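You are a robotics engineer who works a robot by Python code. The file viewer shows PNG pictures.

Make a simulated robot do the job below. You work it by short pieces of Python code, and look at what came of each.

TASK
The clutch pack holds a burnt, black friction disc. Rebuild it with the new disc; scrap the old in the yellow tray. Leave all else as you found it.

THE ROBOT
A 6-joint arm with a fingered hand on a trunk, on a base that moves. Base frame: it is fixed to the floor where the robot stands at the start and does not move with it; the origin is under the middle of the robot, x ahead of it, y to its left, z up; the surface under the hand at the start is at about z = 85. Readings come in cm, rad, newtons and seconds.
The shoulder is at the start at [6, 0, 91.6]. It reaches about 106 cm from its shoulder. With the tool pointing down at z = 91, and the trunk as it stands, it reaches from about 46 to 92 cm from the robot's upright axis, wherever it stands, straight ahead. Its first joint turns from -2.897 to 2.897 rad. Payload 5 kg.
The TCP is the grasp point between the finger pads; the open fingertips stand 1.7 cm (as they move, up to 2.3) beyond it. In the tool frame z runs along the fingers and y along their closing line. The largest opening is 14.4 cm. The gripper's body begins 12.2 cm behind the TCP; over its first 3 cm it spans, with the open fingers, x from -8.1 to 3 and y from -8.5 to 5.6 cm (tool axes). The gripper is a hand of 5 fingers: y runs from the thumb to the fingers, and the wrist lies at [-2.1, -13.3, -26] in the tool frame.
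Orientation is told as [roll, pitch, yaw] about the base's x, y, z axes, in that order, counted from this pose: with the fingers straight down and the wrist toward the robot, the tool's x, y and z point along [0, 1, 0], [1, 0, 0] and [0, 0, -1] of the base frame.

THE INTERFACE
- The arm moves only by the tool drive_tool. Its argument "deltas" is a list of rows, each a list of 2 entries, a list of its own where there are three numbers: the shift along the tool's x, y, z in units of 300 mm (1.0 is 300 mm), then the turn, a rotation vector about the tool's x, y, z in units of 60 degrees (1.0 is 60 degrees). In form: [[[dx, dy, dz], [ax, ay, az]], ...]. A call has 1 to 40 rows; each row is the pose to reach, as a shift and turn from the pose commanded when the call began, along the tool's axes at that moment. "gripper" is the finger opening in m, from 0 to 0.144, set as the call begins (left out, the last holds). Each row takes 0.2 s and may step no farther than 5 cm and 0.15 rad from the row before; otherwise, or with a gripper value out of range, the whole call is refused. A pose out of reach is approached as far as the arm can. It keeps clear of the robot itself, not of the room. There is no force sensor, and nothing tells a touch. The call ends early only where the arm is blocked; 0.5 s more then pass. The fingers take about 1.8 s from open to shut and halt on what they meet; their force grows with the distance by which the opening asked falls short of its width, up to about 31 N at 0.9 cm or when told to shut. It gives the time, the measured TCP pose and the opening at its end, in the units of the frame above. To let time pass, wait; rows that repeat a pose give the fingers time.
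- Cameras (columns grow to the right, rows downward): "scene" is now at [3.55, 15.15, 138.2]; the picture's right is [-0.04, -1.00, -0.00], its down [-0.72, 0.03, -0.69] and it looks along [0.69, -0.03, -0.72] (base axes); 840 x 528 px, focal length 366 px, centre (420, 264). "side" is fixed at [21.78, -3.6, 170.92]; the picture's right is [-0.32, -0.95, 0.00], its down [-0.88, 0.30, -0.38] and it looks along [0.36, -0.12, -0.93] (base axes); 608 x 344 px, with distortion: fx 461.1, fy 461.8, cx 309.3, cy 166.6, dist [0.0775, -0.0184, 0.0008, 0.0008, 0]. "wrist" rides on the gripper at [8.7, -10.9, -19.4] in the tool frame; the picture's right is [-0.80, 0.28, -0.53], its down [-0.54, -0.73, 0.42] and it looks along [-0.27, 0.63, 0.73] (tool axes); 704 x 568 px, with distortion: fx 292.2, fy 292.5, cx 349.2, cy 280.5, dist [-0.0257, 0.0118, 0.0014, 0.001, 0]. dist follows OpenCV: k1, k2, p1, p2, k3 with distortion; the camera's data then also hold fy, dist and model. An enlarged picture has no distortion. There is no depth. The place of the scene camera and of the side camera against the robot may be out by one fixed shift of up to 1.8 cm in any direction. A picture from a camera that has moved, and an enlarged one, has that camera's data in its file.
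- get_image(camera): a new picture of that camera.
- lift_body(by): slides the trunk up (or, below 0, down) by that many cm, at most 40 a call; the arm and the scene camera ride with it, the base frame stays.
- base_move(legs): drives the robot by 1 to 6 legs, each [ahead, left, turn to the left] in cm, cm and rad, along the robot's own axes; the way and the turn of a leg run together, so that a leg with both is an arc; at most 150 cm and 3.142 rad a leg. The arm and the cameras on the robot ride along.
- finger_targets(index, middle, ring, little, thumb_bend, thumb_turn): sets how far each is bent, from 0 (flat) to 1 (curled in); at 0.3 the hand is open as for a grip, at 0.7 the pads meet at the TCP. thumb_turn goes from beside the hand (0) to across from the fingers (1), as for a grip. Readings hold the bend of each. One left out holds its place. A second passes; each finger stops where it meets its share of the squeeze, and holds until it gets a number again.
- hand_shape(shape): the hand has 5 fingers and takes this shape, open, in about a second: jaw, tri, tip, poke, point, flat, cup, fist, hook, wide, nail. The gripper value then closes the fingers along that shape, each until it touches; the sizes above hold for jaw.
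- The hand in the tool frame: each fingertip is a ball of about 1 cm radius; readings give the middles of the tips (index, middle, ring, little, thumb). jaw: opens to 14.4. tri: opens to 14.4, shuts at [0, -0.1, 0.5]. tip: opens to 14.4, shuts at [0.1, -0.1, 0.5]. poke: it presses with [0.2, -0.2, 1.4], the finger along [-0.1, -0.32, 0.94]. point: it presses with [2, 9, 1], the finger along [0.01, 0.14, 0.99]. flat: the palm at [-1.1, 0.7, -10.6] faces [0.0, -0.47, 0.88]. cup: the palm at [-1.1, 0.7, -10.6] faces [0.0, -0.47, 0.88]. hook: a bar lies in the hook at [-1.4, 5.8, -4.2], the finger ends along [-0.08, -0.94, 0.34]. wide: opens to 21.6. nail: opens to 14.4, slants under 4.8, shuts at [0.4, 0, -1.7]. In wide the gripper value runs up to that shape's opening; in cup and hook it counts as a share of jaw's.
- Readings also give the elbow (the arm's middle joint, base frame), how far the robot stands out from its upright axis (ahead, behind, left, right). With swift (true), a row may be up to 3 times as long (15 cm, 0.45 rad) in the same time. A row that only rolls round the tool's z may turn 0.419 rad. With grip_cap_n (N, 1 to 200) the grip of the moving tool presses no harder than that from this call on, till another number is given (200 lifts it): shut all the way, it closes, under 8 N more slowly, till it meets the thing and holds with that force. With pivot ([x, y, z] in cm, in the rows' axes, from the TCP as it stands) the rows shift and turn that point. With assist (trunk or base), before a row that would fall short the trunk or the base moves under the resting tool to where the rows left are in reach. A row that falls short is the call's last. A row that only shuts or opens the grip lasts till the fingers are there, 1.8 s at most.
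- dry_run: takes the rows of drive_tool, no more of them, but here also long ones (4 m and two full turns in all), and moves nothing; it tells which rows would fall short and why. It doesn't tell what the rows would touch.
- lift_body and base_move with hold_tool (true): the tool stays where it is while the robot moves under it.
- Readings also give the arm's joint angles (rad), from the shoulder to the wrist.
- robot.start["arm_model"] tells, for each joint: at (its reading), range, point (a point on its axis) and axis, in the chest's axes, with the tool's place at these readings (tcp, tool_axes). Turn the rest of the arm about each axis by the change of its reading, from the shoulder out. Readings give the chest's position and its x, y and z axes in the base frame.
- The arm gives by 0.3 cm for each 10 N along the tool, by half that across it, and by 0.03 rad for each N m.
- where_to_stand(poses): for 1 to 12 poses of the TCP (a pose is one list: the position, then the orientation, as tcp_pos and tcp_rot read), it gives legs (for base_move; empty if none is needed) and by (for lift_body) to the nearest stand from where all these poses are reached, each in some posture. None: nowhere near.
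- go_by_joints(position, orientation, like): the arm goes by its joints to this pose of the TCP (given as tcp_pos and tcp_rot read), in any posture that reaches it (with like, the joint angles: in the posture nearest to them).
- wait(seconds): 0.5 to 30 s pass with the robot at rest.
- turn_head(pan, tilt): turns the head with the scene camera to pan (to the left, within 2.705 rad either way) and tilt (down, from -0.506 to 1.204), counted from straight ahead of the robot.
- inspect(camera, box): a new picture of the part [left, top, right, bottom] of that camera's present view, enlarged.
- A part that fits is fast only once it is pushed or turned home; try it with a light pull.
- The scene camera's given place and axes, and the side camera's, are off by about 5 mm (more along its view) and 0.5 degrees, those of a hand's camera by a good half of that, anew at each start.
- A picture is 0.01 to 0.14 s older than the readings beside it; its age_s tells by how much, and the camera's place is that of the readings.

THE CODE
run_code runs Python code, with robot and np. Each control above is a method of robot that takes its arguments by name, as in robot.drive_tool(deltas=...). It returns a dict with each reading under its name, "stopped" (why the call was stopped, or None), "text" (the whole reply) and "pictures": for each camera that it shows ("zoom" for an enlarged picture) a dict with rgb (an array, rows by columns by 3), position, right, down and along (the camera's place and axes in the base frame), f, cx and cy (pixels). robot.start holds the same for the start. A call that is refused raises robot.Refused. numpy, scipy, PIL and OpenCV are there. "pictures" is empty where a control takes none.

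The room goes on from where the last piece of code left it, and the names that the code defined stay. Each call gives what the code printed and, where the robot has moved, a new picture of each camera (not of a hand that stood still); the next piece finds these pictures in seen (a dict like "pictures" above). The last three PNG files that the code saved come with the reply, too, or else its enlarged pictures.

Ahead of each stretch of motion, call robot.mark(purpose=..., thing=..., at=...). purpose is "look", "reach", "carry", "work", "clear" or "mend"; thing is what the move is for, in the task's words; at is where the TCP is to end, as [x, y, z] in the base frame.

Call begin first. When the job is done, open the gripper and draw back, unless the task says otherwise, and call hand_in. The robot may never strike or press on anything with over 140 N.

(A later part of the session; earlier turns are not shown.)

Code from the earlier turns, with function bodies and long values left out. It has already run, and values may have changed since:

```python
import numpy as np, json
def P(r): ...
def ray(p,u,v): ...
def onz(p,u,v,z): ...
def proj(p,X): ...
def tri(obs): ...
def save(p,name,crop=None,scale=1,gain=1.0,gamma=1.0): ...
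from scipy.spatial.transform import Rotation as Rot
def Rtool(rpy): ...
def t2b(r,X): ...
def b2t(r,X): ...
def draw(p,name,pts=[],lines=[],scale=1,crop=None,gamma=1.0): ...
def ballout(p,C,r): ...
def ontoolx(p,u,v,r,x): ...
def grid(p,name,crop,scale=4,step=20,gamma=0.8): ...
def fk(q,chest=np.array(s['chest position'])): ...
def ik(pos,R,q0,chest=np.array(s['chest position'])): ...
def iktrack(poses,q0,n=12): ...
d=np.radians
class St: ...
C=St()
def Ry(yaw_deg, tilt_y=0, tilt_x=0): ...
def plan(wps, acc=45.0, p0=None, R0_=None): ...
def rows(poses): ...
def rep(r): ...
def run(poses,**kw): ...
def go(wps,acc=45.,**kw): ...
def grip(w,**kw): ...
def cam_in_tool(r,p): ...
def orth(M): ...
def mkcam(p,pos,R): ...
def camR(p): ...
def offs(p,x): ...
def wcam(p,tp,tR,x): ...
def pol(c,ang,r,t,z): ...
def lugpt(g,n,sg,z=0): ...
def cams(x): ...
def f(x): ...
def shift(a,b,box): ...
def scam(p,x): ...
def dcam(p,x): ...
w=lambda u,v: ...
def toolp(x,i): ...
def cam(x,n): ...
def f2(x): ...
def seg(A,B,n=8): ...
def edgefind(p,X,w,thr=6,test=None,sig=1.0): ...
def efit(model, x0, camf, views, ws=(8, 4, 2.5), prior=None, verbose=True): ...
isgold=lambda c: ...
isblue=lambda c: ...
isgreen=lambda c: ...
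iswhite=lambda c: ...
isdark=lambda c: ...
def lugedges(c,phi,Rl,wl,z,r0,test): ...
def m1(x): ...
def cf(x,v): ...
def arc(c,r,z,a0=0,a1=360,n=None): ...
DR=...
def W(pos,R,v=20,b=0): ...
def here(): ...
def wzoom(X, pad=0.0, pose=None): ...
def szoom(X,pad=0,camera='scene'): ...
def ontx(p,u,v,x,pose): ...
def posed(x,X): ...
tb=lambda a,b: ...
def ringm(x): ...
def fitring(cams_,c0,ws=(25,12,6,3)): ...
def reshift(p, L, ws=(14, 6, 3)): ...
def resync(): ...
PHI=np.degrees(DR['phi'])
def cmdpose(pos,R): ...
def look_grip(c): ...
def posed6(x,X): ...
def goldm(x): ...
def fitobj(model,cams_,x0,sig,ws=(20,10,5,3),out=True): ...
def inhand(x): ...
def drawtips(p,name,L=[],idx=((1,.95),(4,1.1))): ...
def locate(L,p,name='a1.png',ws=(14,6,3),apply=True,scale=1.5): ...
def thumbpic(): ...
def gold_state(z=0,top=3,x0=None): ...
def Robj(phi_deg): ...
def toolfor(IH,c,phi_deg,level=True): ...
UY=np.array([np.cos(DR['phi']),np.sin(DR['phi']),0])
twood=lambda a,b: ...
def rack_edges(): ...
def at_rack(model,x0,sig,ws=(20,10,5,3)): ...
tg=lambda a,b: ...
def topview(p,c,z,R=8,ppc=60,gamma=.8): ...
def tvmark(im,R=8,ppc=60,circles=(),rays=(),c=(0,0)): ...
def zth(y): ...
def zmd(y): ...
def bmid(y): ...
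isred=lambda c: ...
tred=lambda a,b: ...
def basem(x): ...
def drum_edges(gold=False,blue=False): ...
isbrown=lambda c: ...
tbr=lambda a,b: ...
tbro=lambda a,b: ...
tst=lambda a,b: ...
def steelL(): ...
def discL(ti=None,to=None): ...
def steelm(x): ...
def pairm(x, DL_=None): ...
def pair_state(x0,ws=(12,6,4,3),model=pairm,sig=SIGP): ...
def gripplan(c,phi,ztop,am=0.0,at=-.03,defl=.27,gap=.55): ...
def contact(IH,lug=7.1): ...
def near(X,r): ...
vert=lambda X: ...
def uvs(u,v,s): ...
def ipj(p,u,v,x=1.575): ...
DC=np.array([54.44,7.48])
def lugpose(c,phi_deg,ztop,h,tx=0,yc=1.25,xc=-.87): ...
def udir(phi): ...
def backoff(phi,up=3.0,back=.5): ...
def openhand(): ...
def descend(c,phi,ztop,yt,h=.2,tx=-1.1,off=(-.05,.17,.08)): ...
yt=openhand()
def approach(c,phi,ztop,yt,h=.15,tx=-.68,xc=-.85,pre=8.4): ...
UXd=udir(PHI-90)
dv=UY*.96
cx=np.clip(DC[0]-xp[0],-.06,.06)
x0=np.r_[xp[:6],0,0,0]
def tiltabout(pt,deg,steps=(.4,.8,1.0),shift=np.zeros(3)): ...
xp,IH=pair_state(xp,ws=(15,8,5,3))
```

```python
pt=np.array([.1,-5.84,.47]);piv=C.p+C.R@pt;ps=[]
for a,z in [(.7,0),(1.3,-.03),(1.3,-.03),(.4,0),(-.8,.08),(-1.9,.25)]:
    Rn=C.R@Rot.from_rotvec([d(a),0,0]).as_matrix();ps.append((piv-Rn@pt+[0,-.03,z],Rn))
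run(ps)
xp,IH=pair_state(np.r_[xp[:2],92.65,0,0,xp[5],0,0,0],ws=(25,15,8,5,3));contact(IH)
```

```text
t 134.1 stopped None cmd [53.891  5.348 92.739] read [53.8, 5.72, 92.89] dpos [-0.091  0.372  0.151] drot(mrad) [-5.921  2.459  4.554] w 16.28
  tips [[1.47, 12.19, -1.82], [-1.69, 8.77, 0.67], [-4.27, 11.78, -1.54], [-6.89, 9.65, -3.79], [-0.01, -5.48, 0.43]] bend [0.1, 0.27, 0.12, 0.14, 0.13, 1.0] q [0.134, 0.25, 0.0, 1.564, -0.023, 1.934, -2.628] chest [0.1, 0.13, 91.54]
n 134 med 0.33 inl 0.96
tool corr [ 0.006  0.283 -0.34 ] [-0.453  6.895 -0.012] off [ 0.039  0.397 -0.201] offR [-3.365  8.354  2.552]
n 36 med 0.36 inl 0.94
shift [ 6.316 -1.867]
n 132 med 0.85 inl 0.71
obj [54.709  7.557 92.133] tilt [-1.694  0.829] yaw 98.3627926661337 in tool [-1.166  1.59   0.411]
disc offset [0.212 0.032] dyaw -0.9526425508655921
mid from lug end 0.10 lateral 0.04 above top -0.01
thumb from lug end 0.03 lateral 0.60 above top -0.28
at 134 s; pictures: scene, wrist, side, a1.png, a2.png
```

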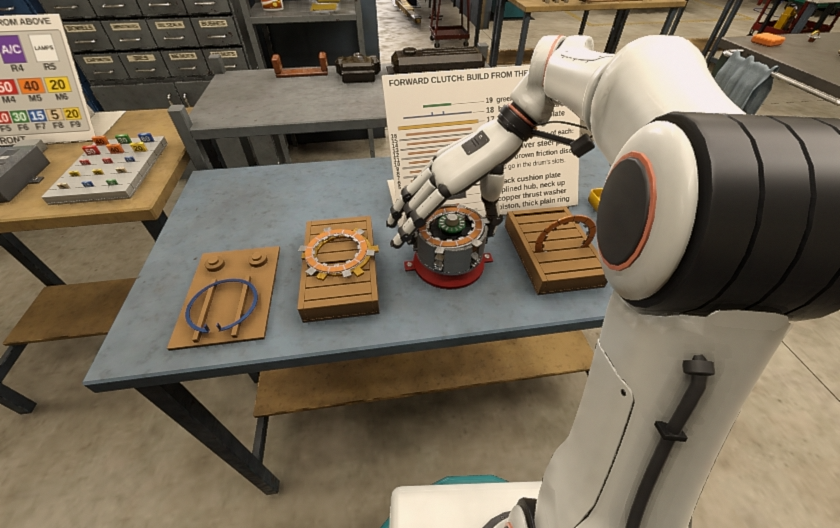

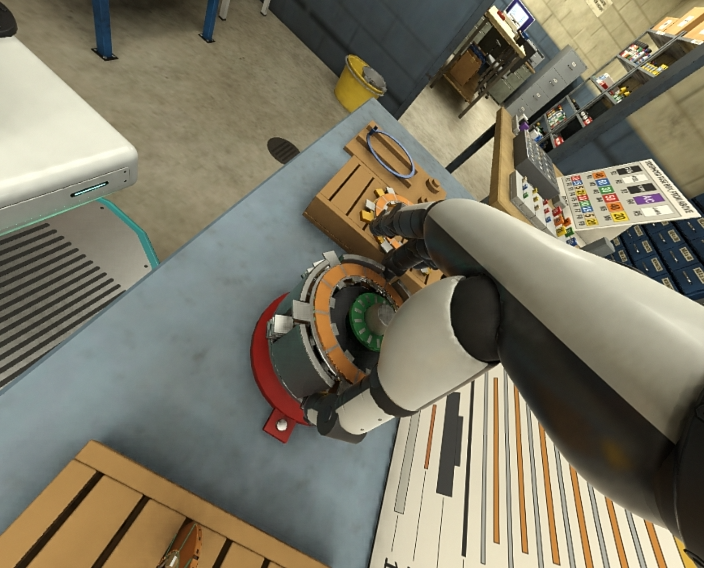

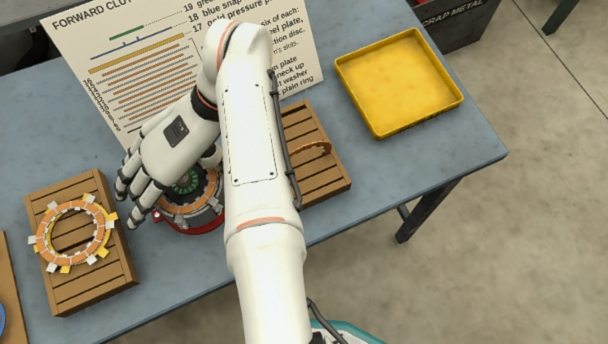

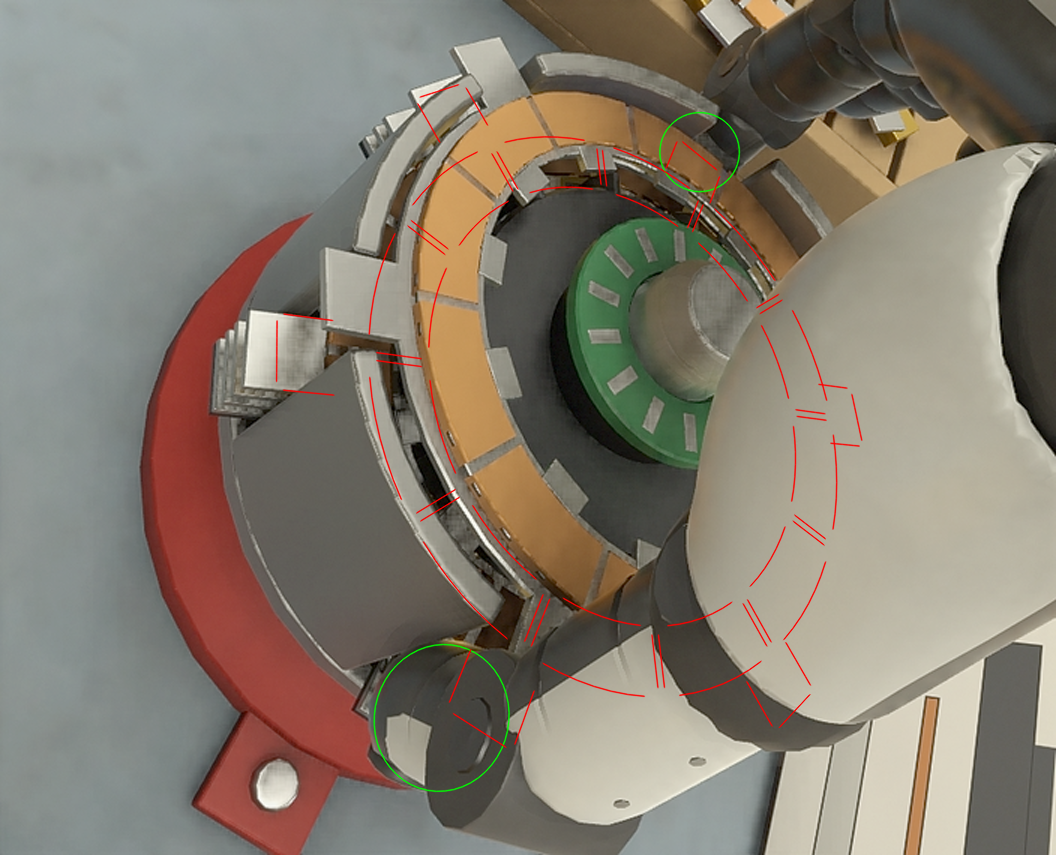

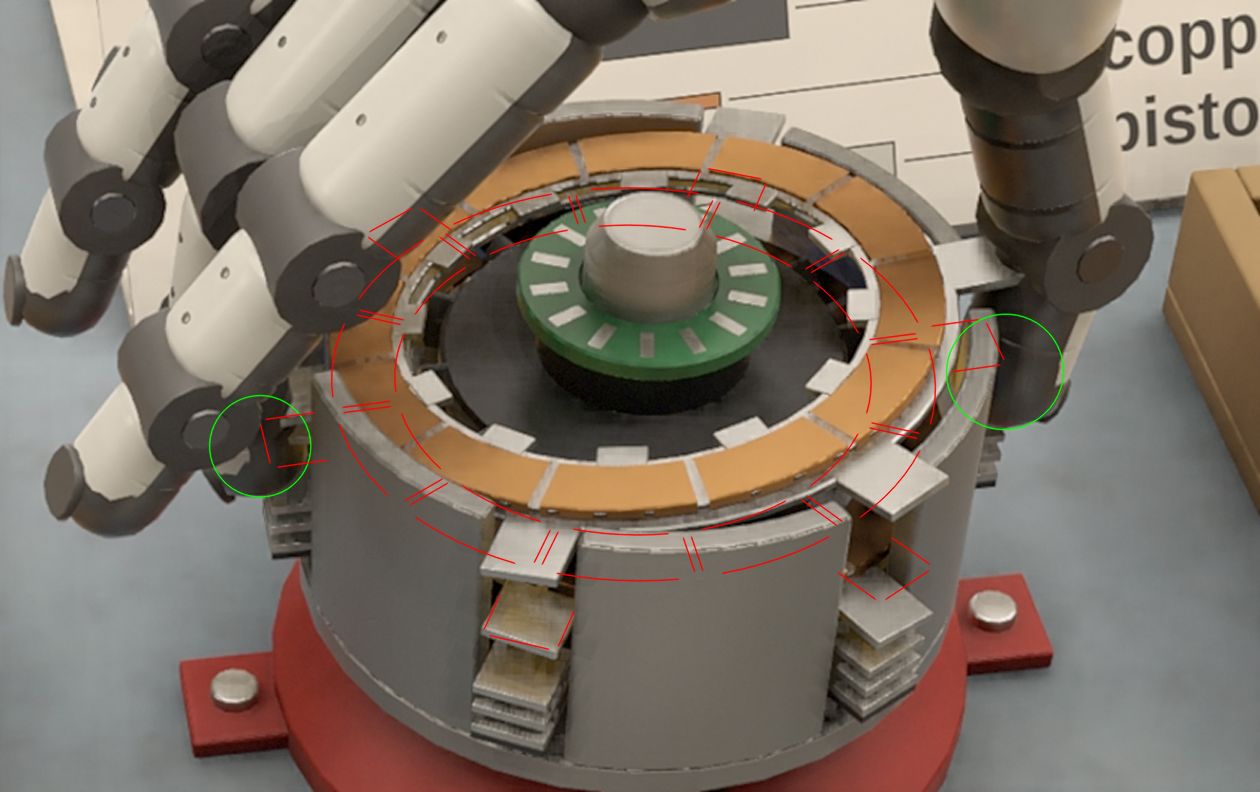

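```python
xp,IH=pair_state(np.r_[54.45,7.55,94.1,d(-6),0,d(PHI),0,.25,0],ws=(40,25,15,8,5,3));contact(IH)
tp,tR=here();tips=tp+np.array(C.last['fingertips'])@tR.T;print(tips[1],tips[4])
p1=szoom(np.r_[near(tips[1]+[0,-1,.5],2.6)],0);save(p1,'a3.png',gamma=.55,scale=1.3)
```

```text
n 161 med 0.37 inl 0.93
tool corr [-0.015 -0.088  0.196] [ 2.09   4.515 -0.005] off [ 0.024  0.309 -0.005] offR [-0.825  5.97   2.558]
n 40 med 0.34 inl 0.95
shift [ 5.909 -1.657]
n 407 med 0.44 inl 0.91
obj [54.511  7.503 93.937] tilt [-7.013  3.464] yaw 97.22535929986589 in tool [-0.987  1.68  -1.189]
disc offset [0.124 0.145] dyaw 0.014480012403052085
mid from lug end 0.20 lateral -0.10 above top -0.96
thumb from lug end -0.14 lateral 0.12 above top -2.51
[53.608 14.589 92.151] [55.139  0.321 92.245]
at 134 s; pictures: a1.png, a2.png, a3.png
```

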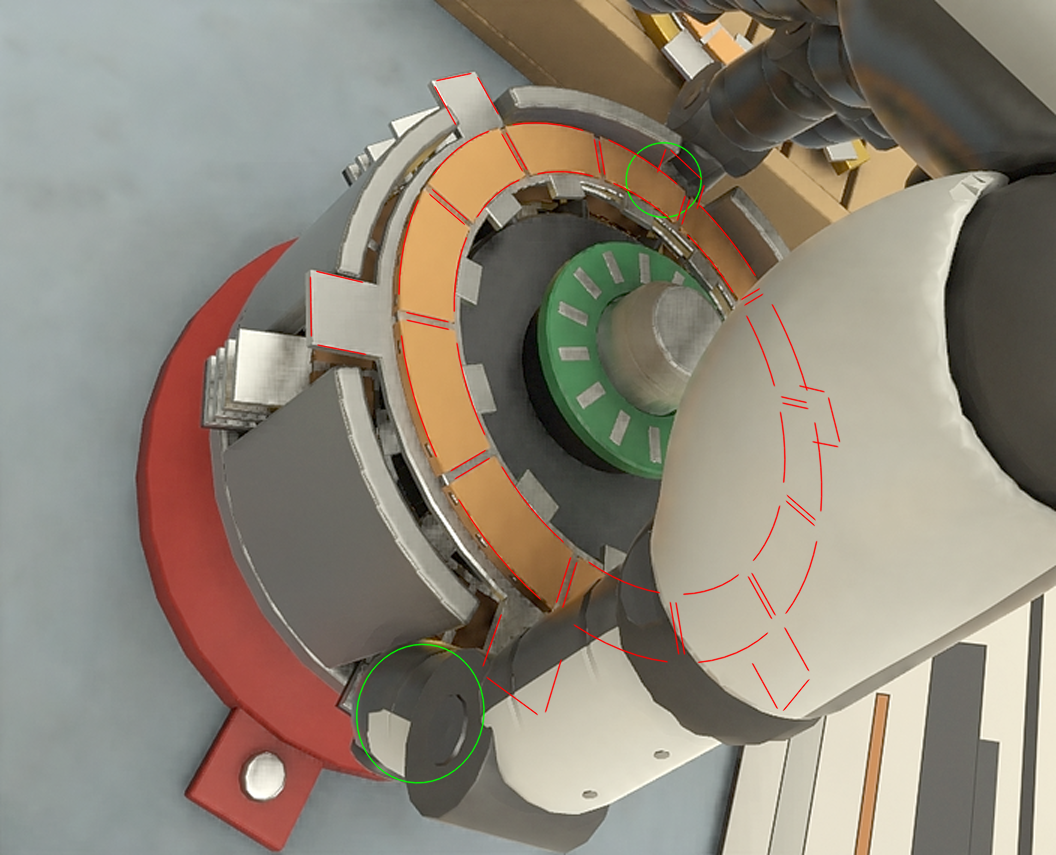

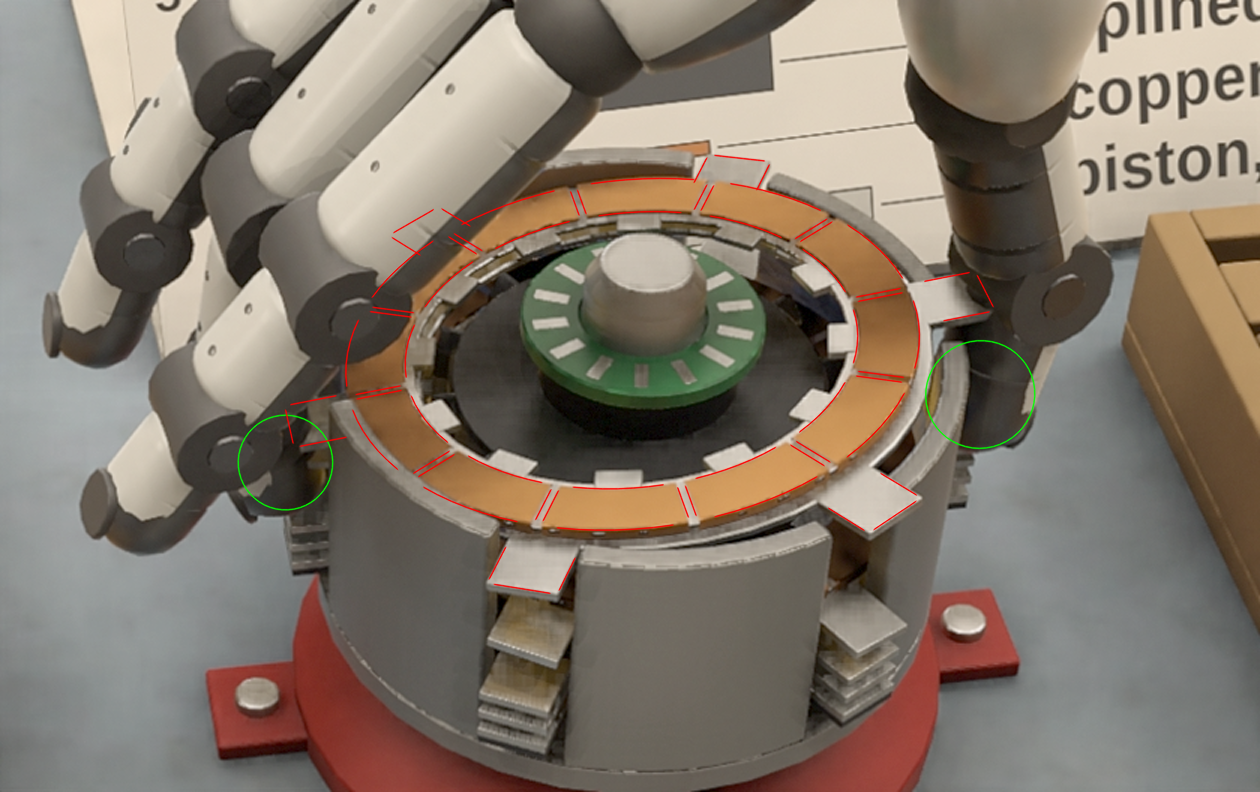

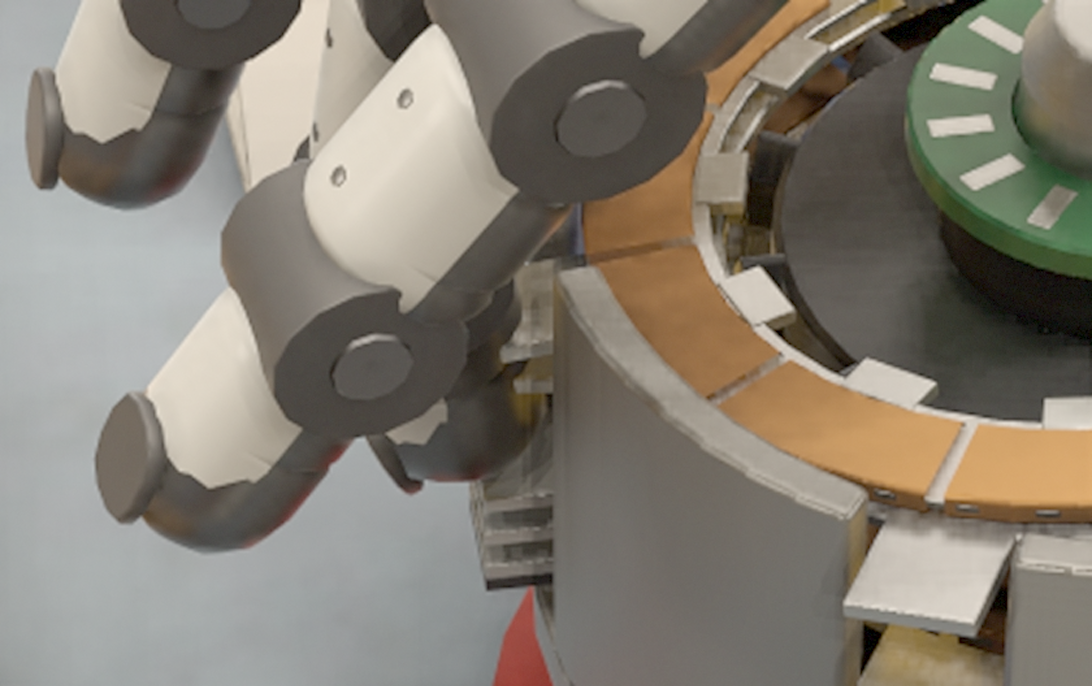

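```python
robot.mark(purpose='mend',thing='second steel plate with friction disc',at=[54.1,4.4,92.3])
rep(robot.finger_targets(middle=0.185))
yt=C.last['fingertips'][4][1]
(pre,R),_,_=approach(DC,PHI,91.99,yt,h=.4,tx=0,pre=8.4)
C.off=np.array([0.02,.17,.0]);C.offR=Rot.from_rotvec([.002,.003,0]).as_matrix()
go([W(pre,R,2.0)],acc=10)
xp,IH=pair_state(np.r_[DC[0],DC[1],92.0,0,0,d(PHI),0,0,0],ws=(25,15,8,5,3));contact(IH)
```

```text
t 135.0 stopped None cmd [53.891  5.348 92.739] read [53.77, 5.28, 92.88] dpos [-0.121 -0.068  0.141] drot(mrad) [-1.04   3.57   1.563] w 16.46
  tips [[1.47, 12.19, -1.82], [-1.88, 11.1, 0.07], [-4.27, 11.78, -1.54], [-6.89, 9.65, -3.79], [0.16, -5.71, 0.35]] bend [0.1, 0.18, 0.12, 0.14, 0.14, 1.0] q [0.14, 0.25, 0.0, 1.564, -0.021, 1.936, -2.632] chest [0.08, -0.02, 91.55]
t 136.3 stopped None cmd [54.029  4.474 92.39 ] read [53.98, 4.49, 92.56] dpos [-0.049  0.016  0.17 ] drot(mrad) [3.953 3.423 1.009] w 16.32
  tips [[1.47, 12.19, -1.82], [-1.67, 11.08, 0.04], [-4.27, 11.78, -1.54], [-6.89, 9.65, -3.79], [-0.08, -5.62, 0.41]] bend [0.1, 0.18, 0.12, 0.14, 0.14, 1.0] q [0.152, 0.253, 0.0, 1.566, -0.028, 1.93, -2.635] chest [0.08, 0.01, 91.56]
n 129 med 0.23 inl 0.95
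tool corr [-0.078 -0.013 -0.082] [-0.866  1.069 -0.028] off [-0.058  0.157 -0.082] offR [ 6.09   3.486 -1.017]
n 37 med 0.71 inl 0.95
shift [ 4.434 -1.819]
n 257 med 0.47 inl 0.86
obj [54.41   7.545 91.979] tilt [-0.519  0.009] yaw 96.03523730905115 in tool [-1.04   2.756  0.34 ]
disc offset [-0.033  0.012] dyaw 0.42944219224812974
mid from lug end 1.24 lateral 0.25 above top 0.41
thumb from lug end 1.33 lateral 0.07 above top -0.18
at 136 s; pictures: scene, wrist, side, a1.png, a2.png
```

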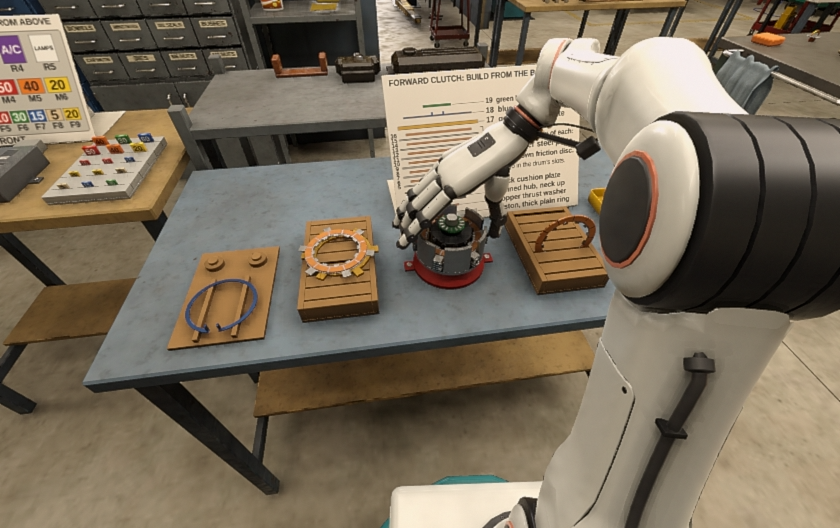

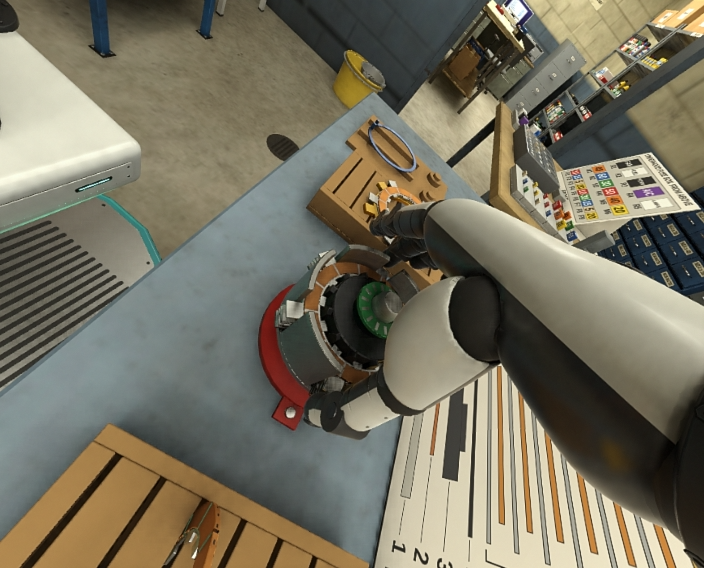

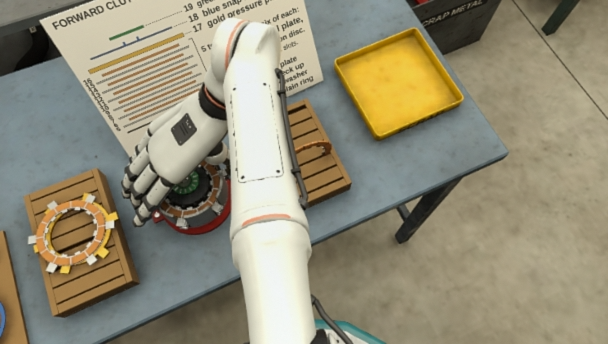

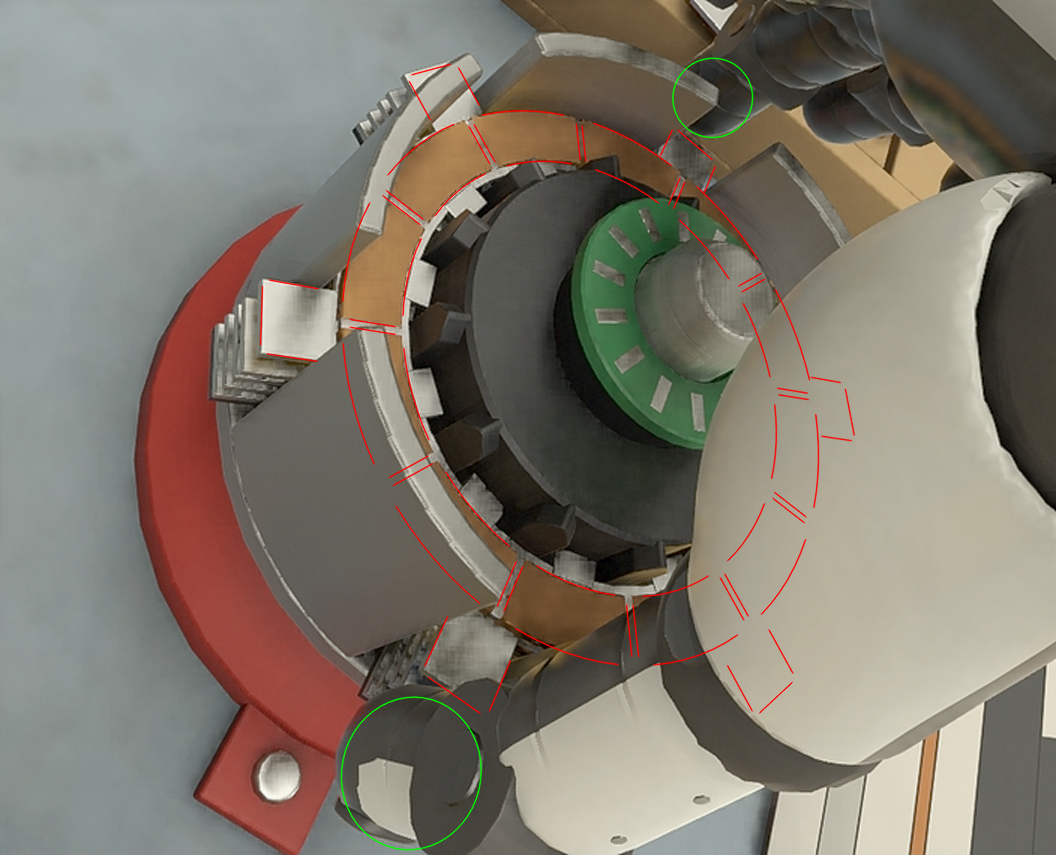

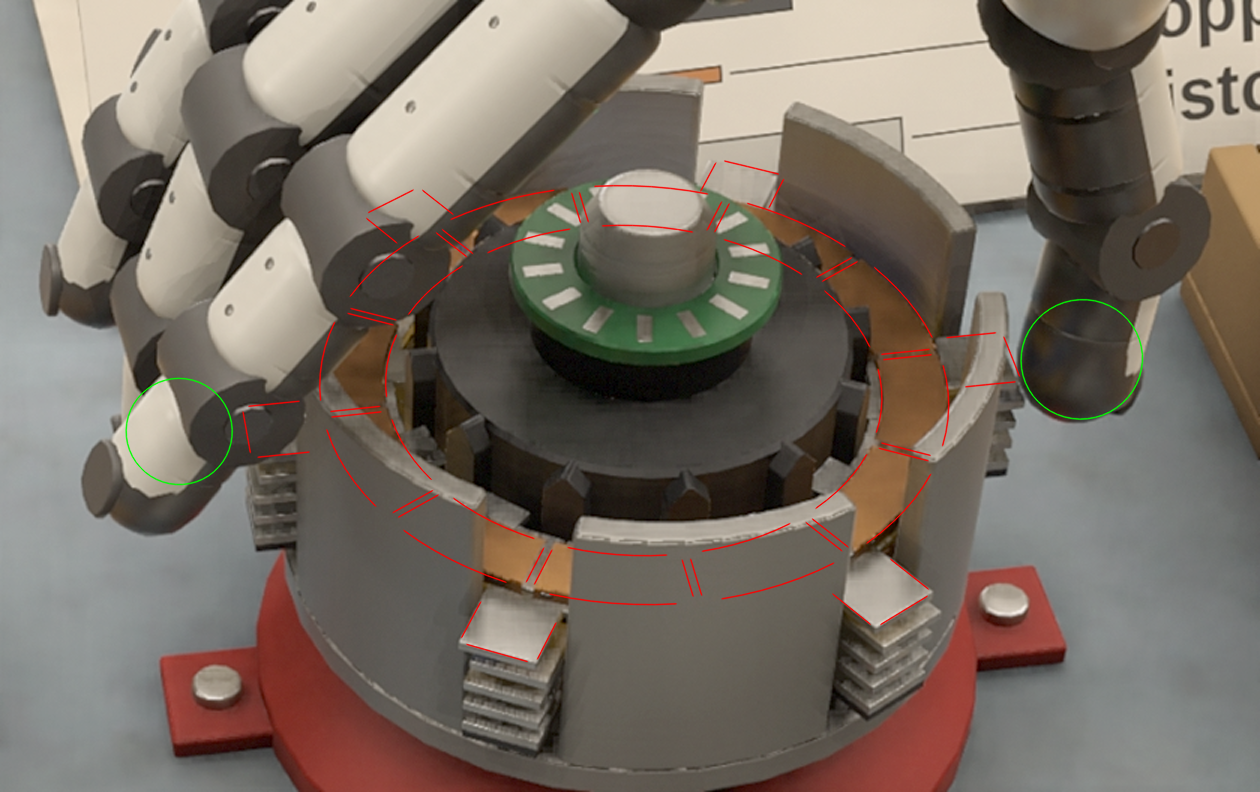

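```python
robot.mark(purpose='reach',thing='second steel plate with friction disc',at=[53.95,5.7,92.15])
tiltabout([-.05,-5.62,.41],.3,steps=(.6,1.0),shift=UY*.2+UXd*.03+[0,0,-.28])
xp,IH=pair_state(np.r_[xp[:2],91.99,0,0,xp[5],0,0,0]);contact(IH)
tp,tR=here();print('thumb z',(tp+tR@[0,-5.62,.41])[2]-91.99,'mid z',(tp+tR@[-1.6,9.9,.36])[2]-91.99)
```

```text
t 137.6 stopped None cmd [54.035  4.678 92.081] read [53.98, 4.84, 92.31] dpos [-0.055  0.162  0.229] drot(mrad) [-2.025 -0.936  0.028] w 16.4
  tips [[1.47, 12.19, -1.82], [-1.51, 11.24, 0.03], [-4.27, 11.78, -1.54], [-6.89, 9.65, -3.79], [-0.08, -5.62, 0.41]] bend [0.1, 0.18, 0.12, 0.14, 0.15, 1.0] q [0.145, 0.246, 0.0, 1.578, -0.021, 1.906, -2.621] chest [0.08, -0.01, 91.56]
n 134 med 0.21 inl 0.93
tool corr [ 0.026 -0.043  0.041] [-0.487  0.342 -0.036] off [-0.032  0.114 -0.041] offR [ 0.486 -1.593 -2.01 ]
n 31 med 0.56 inl 0.84
shift [ 2.243 -2.414]
n 262 med 0.54 inl 0.91
obj [54.372  7.57  91.987] tilt [-0.375  0.189] yaw 96.46224702012654 in tool [-0.94   2.64   0.035]
disc offset [ 0.008 -0.038] dyaw -0.007180832310390727
mid from lug end 1.51 lateral 0.27 above top -0.01
thumb from lug end 1.21 lateral 0.05 above top -0.37
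thumb z -0.3175479235341214 mid z -0.3800890493128577
at 138 s; pictures: scene, wrist, side, a1.png, a2.png
```

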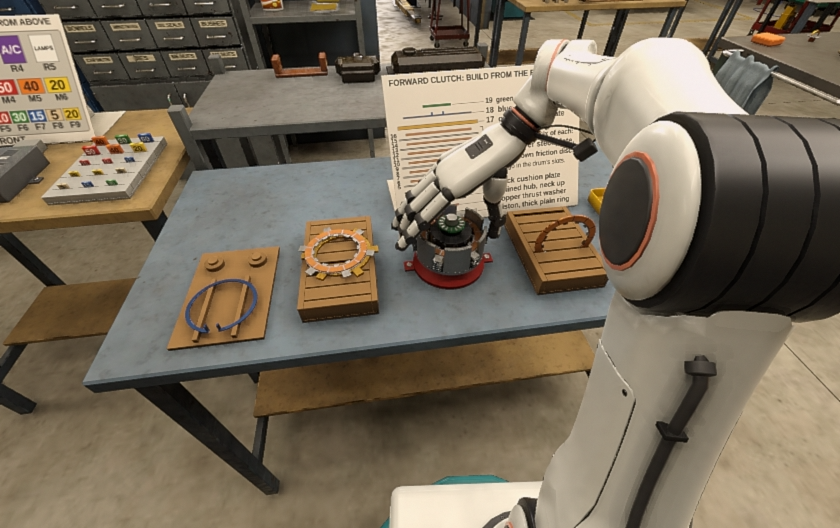

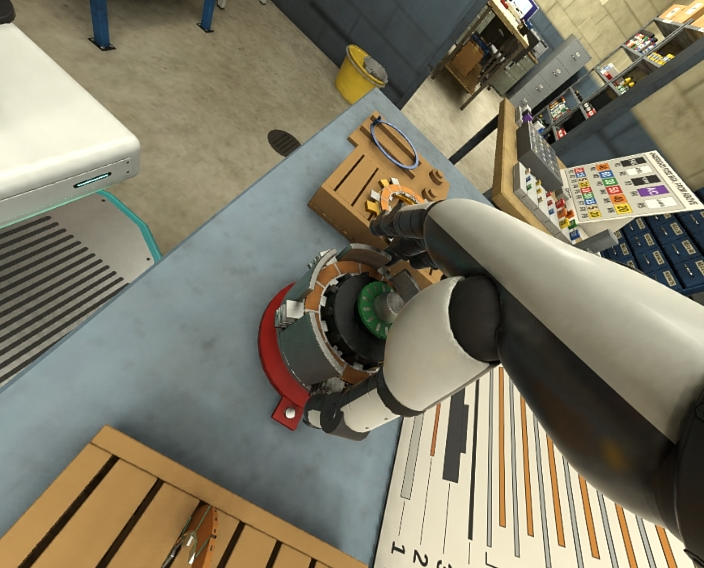

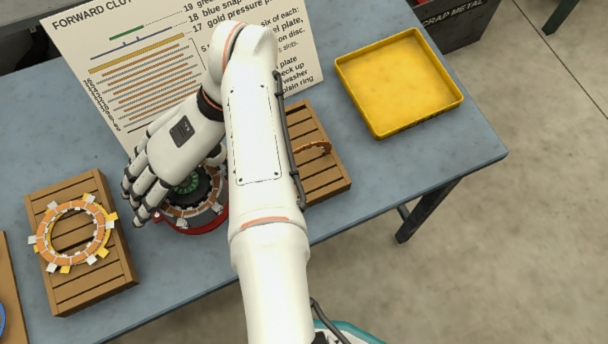

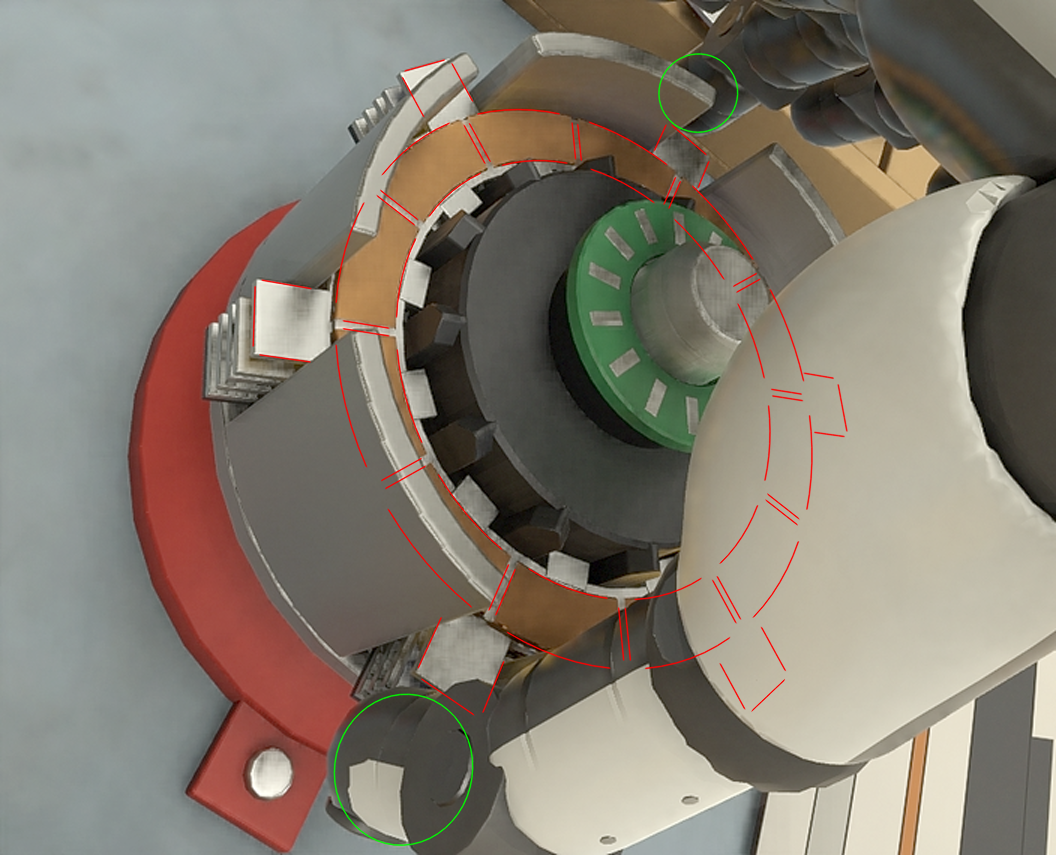

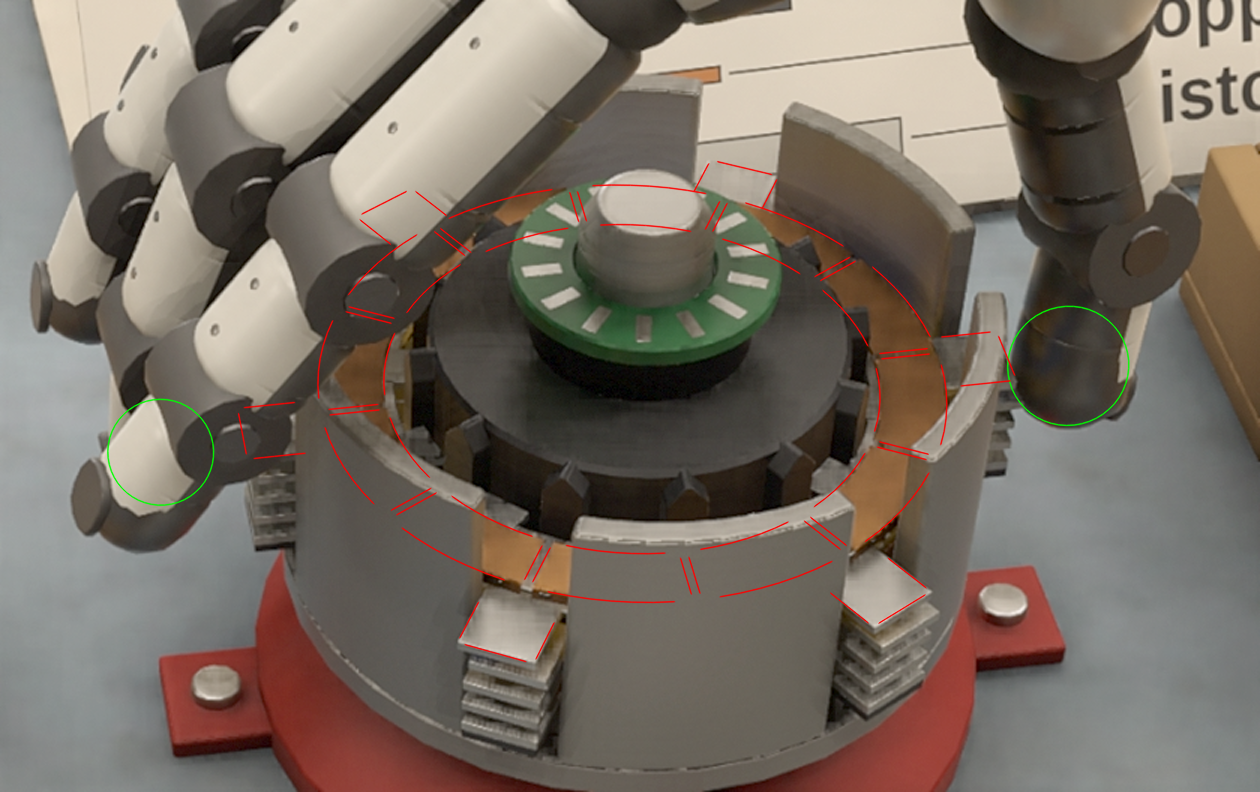

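```python
rep(robot.finger_targets(middle=0.315))
tiltabout([-.05,-5.9,.43],-.95,steps=(.4,.8,1.0,1.0),shift=UY*.88+UXd*.03+[0,0,-.03])
xp,IH=pair_state(np.r_[xp[:2],91.99,0,0,xp[5],0,0,0]);contact(IH)
```

```text
t 138.8 stopped None cmd [54.035  4.678 92.081] read [53.89, 5.08, 92.25] dpos [-0.145  0.402  0.169] drot(mrad) [4.817 0.541 1.026] w 16.61
  tips [[1.47, 12.19, -1.82], [-1.56, 9.69, 0.53], [-4.27, 11.78, -1.54], [-6.89, 9.65, -3.79], [-0.02, -5.84, 0.41]] bend [0.1, 0.24, 0.12, 0.14, 0.11, 1.0] q [0.141, 0.246, 0.0, 1.58, -0.016, 1.906, -2.623] chest [0.11, 0.09, 91.65]
t 139.7 stopped None cmd [53.964  5.549 92.148] read [53.92, 5.72, 92.22] dpos [-0.044  0.171  0.072] drot(mrad) [ 1.318 -0.214  2.977] w 16.84
  tips [[1.47, 12.19, -1.82], [-1.63, 9.21, 0.68], [-4.27, 11.78, -1.54], [-6.89, 9.65, -3.79], [0.12, -6.05, 0.38]] bend [0.1, 0.26, 0.12, 0.14, 0.1, 1.0] q [0.136, 0.248, 0.0, 1.585, -0.002, 1.906, -2.621] chest [0.02, -0.03, 91.57]
n 150 med 0.29 inl 0.95
tool corr [ 0.016  0.006 -0.084] [ 1.214  6.165 -0.013] off [-0.017  0.12  -0.125] offR [5.533 4.945 0.951]
n 33 med 0.47 inl 0.85
shift [ 2.679 -1.455]
n 257 med 0.34 inl 0.92
obj [54.464  7.551 91.963] tilt [-0.168  0.187] yaw 96.59866349027084 in tool [-0.903  1.729  0.086]
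disc offset [ 0.006 -0.015] dyaw -0.15916557385465802
mid from lug end 0.43 lateral 0.01 above top -0.46
thumb from lug end 0.74 lateral 0.26 above top -0.43
at 140 s; pictures: scene, wrist, side, a1.png, a2.png
```

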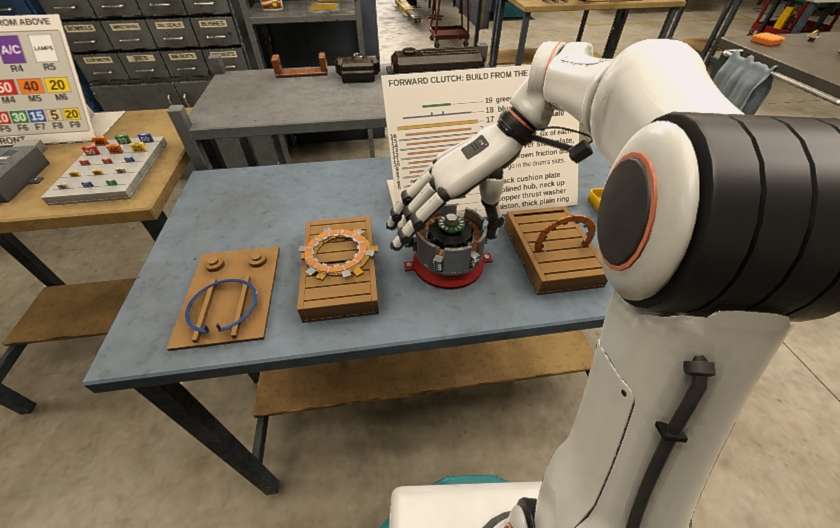

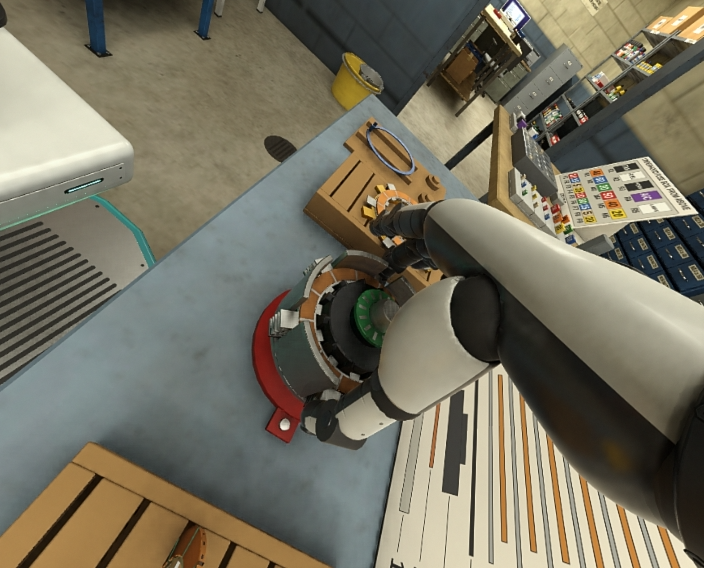

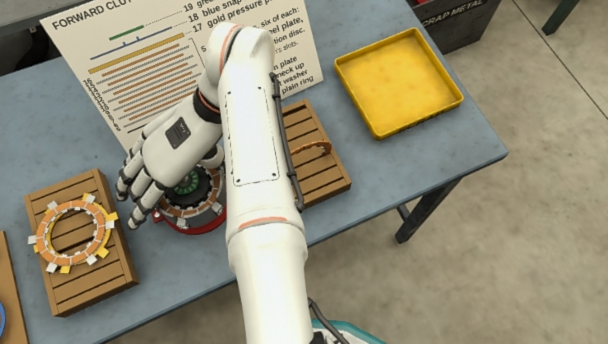

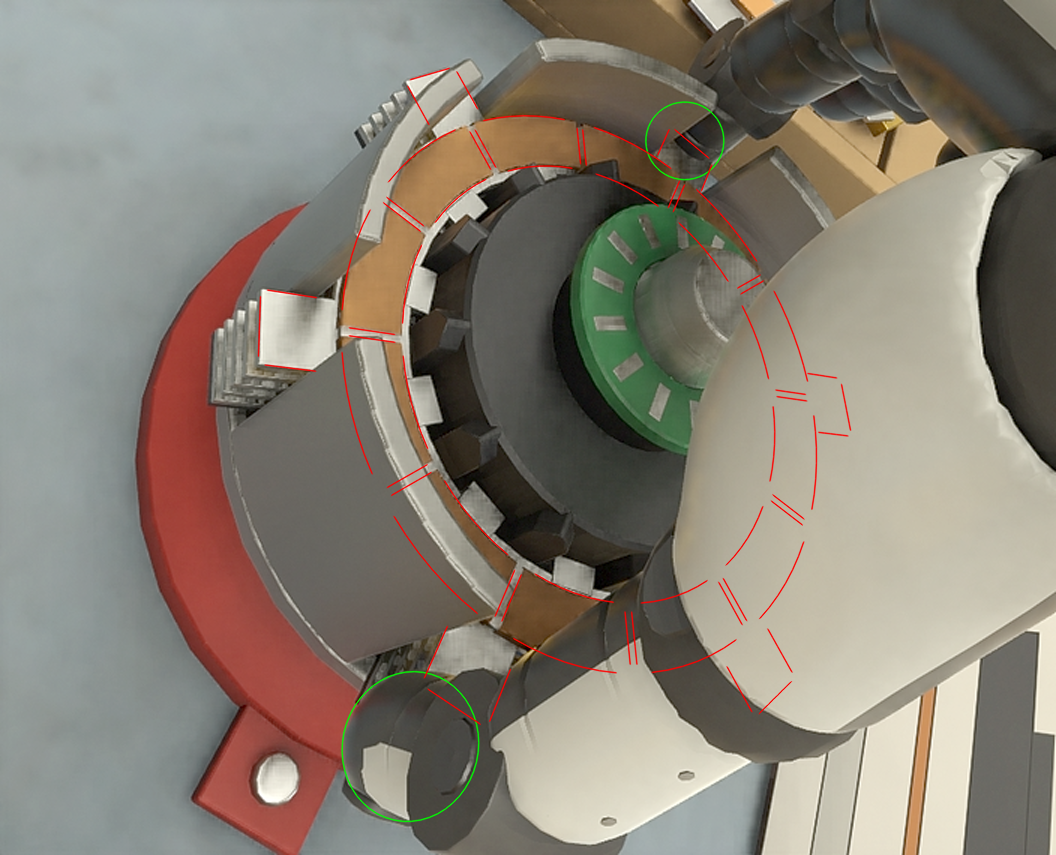

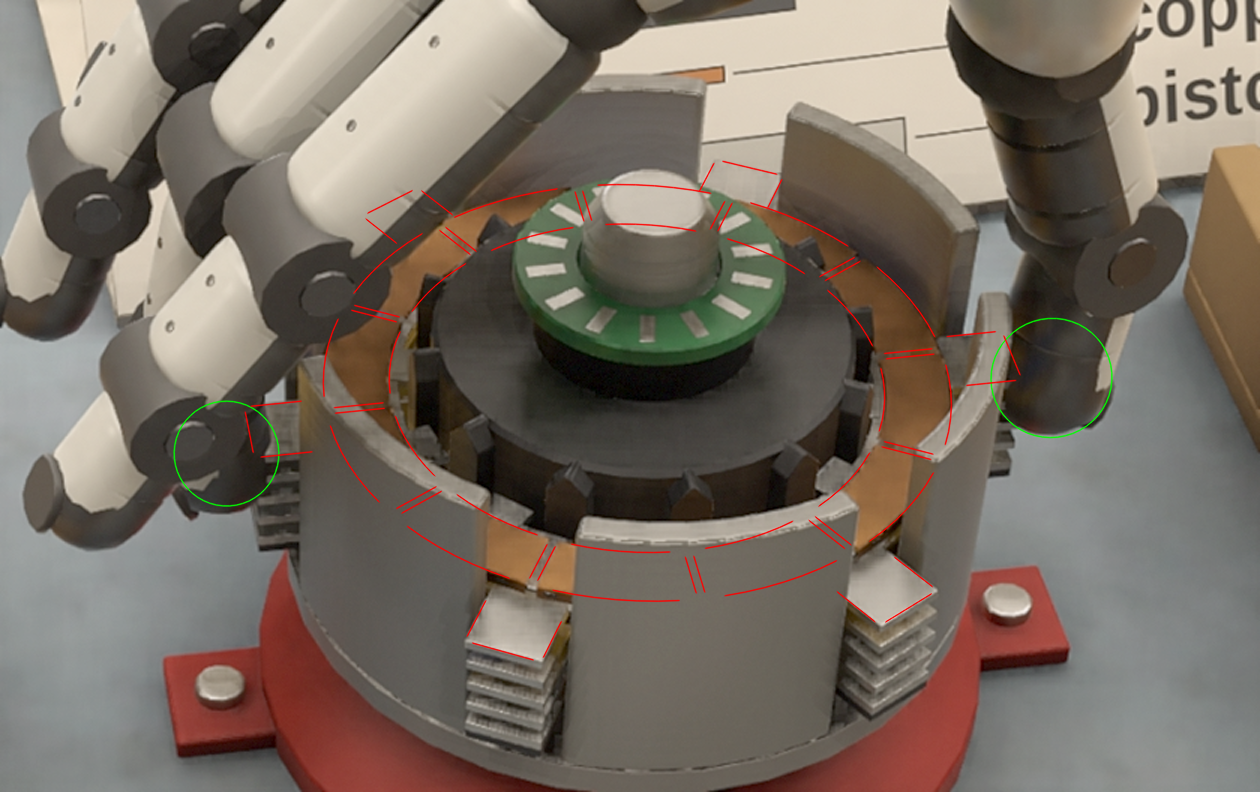

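```python
robot.mark(purpose='carry',thing='second steel plate with friction disc',at=[float(v) for v in here()[0]+[0,0,6]])
r=run([(C.p+[-.02,-.10,.2],C.R),(C.p+[-.02,-.12,.6],C.R)])
x0=np.r_[xp[:6],0,0,0];x0[2]+=.45
xp,IH=pair_state(x0,ws=(20,10,6,4,3));contact(IH)
def lugview(n='a3.png'):
    p1=szoom(np.r_[arc(DR['c'],7.6,-4.5,90,280),arc(DR['c'],7.6,0.5,90,280)],0);save(p1,n,gamma=.7,scale=1.4)
lugview()
```

```text
t 140.5 stopped None cmd [53.944  5.429 92.748] read [53.92, 5.71, 92.69] dpos [-0.024  0.281 -0.058] drot(mrad) [-0.637 -0.638  2.978] w 16.74
  tips [[1.47, 12.19, -1.82], [-1.59, 8.99, 0.68], [-4.27, 11.78, -1.54], [-6.89, 9.65, -3.79], [0.1, -5.93, 0.39]] bend [0.1, 0.26, 0.12, 0.14, 0.1, 1.0] q [0.136, 0.244, 0.0, 1.576, -0.009, 1.918, -2.621] chest [0.03, -0.01, 91.56]
n 137 med 0.28 inl 0.91
tool corr [-0.042  0.091  0.015] [ 2.25  -0.114 -0.002] off [-0.058  0.211 -0.11 ] offR [ 4.611 -1.757  0.972]
n 41 med 0.45 inl 0.95
shift [ 4.206 -1.692]
n 286 med 0.34 inl 0.94
obj [54.389  7.552 92.19 ] tilt [1.553 1.045] yaw 96.5719797255542 in tool [-0.895  1.756  0.476]
disc offset [ 0.001 -0.029] dyaw 0.005095794680809584
mid from lug end 0.16 lateral 0.02 above top -0.32
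thumb from lug end 0.64 lateral 0.24 above top 0.20
at 141 s; pictures: scene, wrist, side, a1.png, a2.png, a3.png
```

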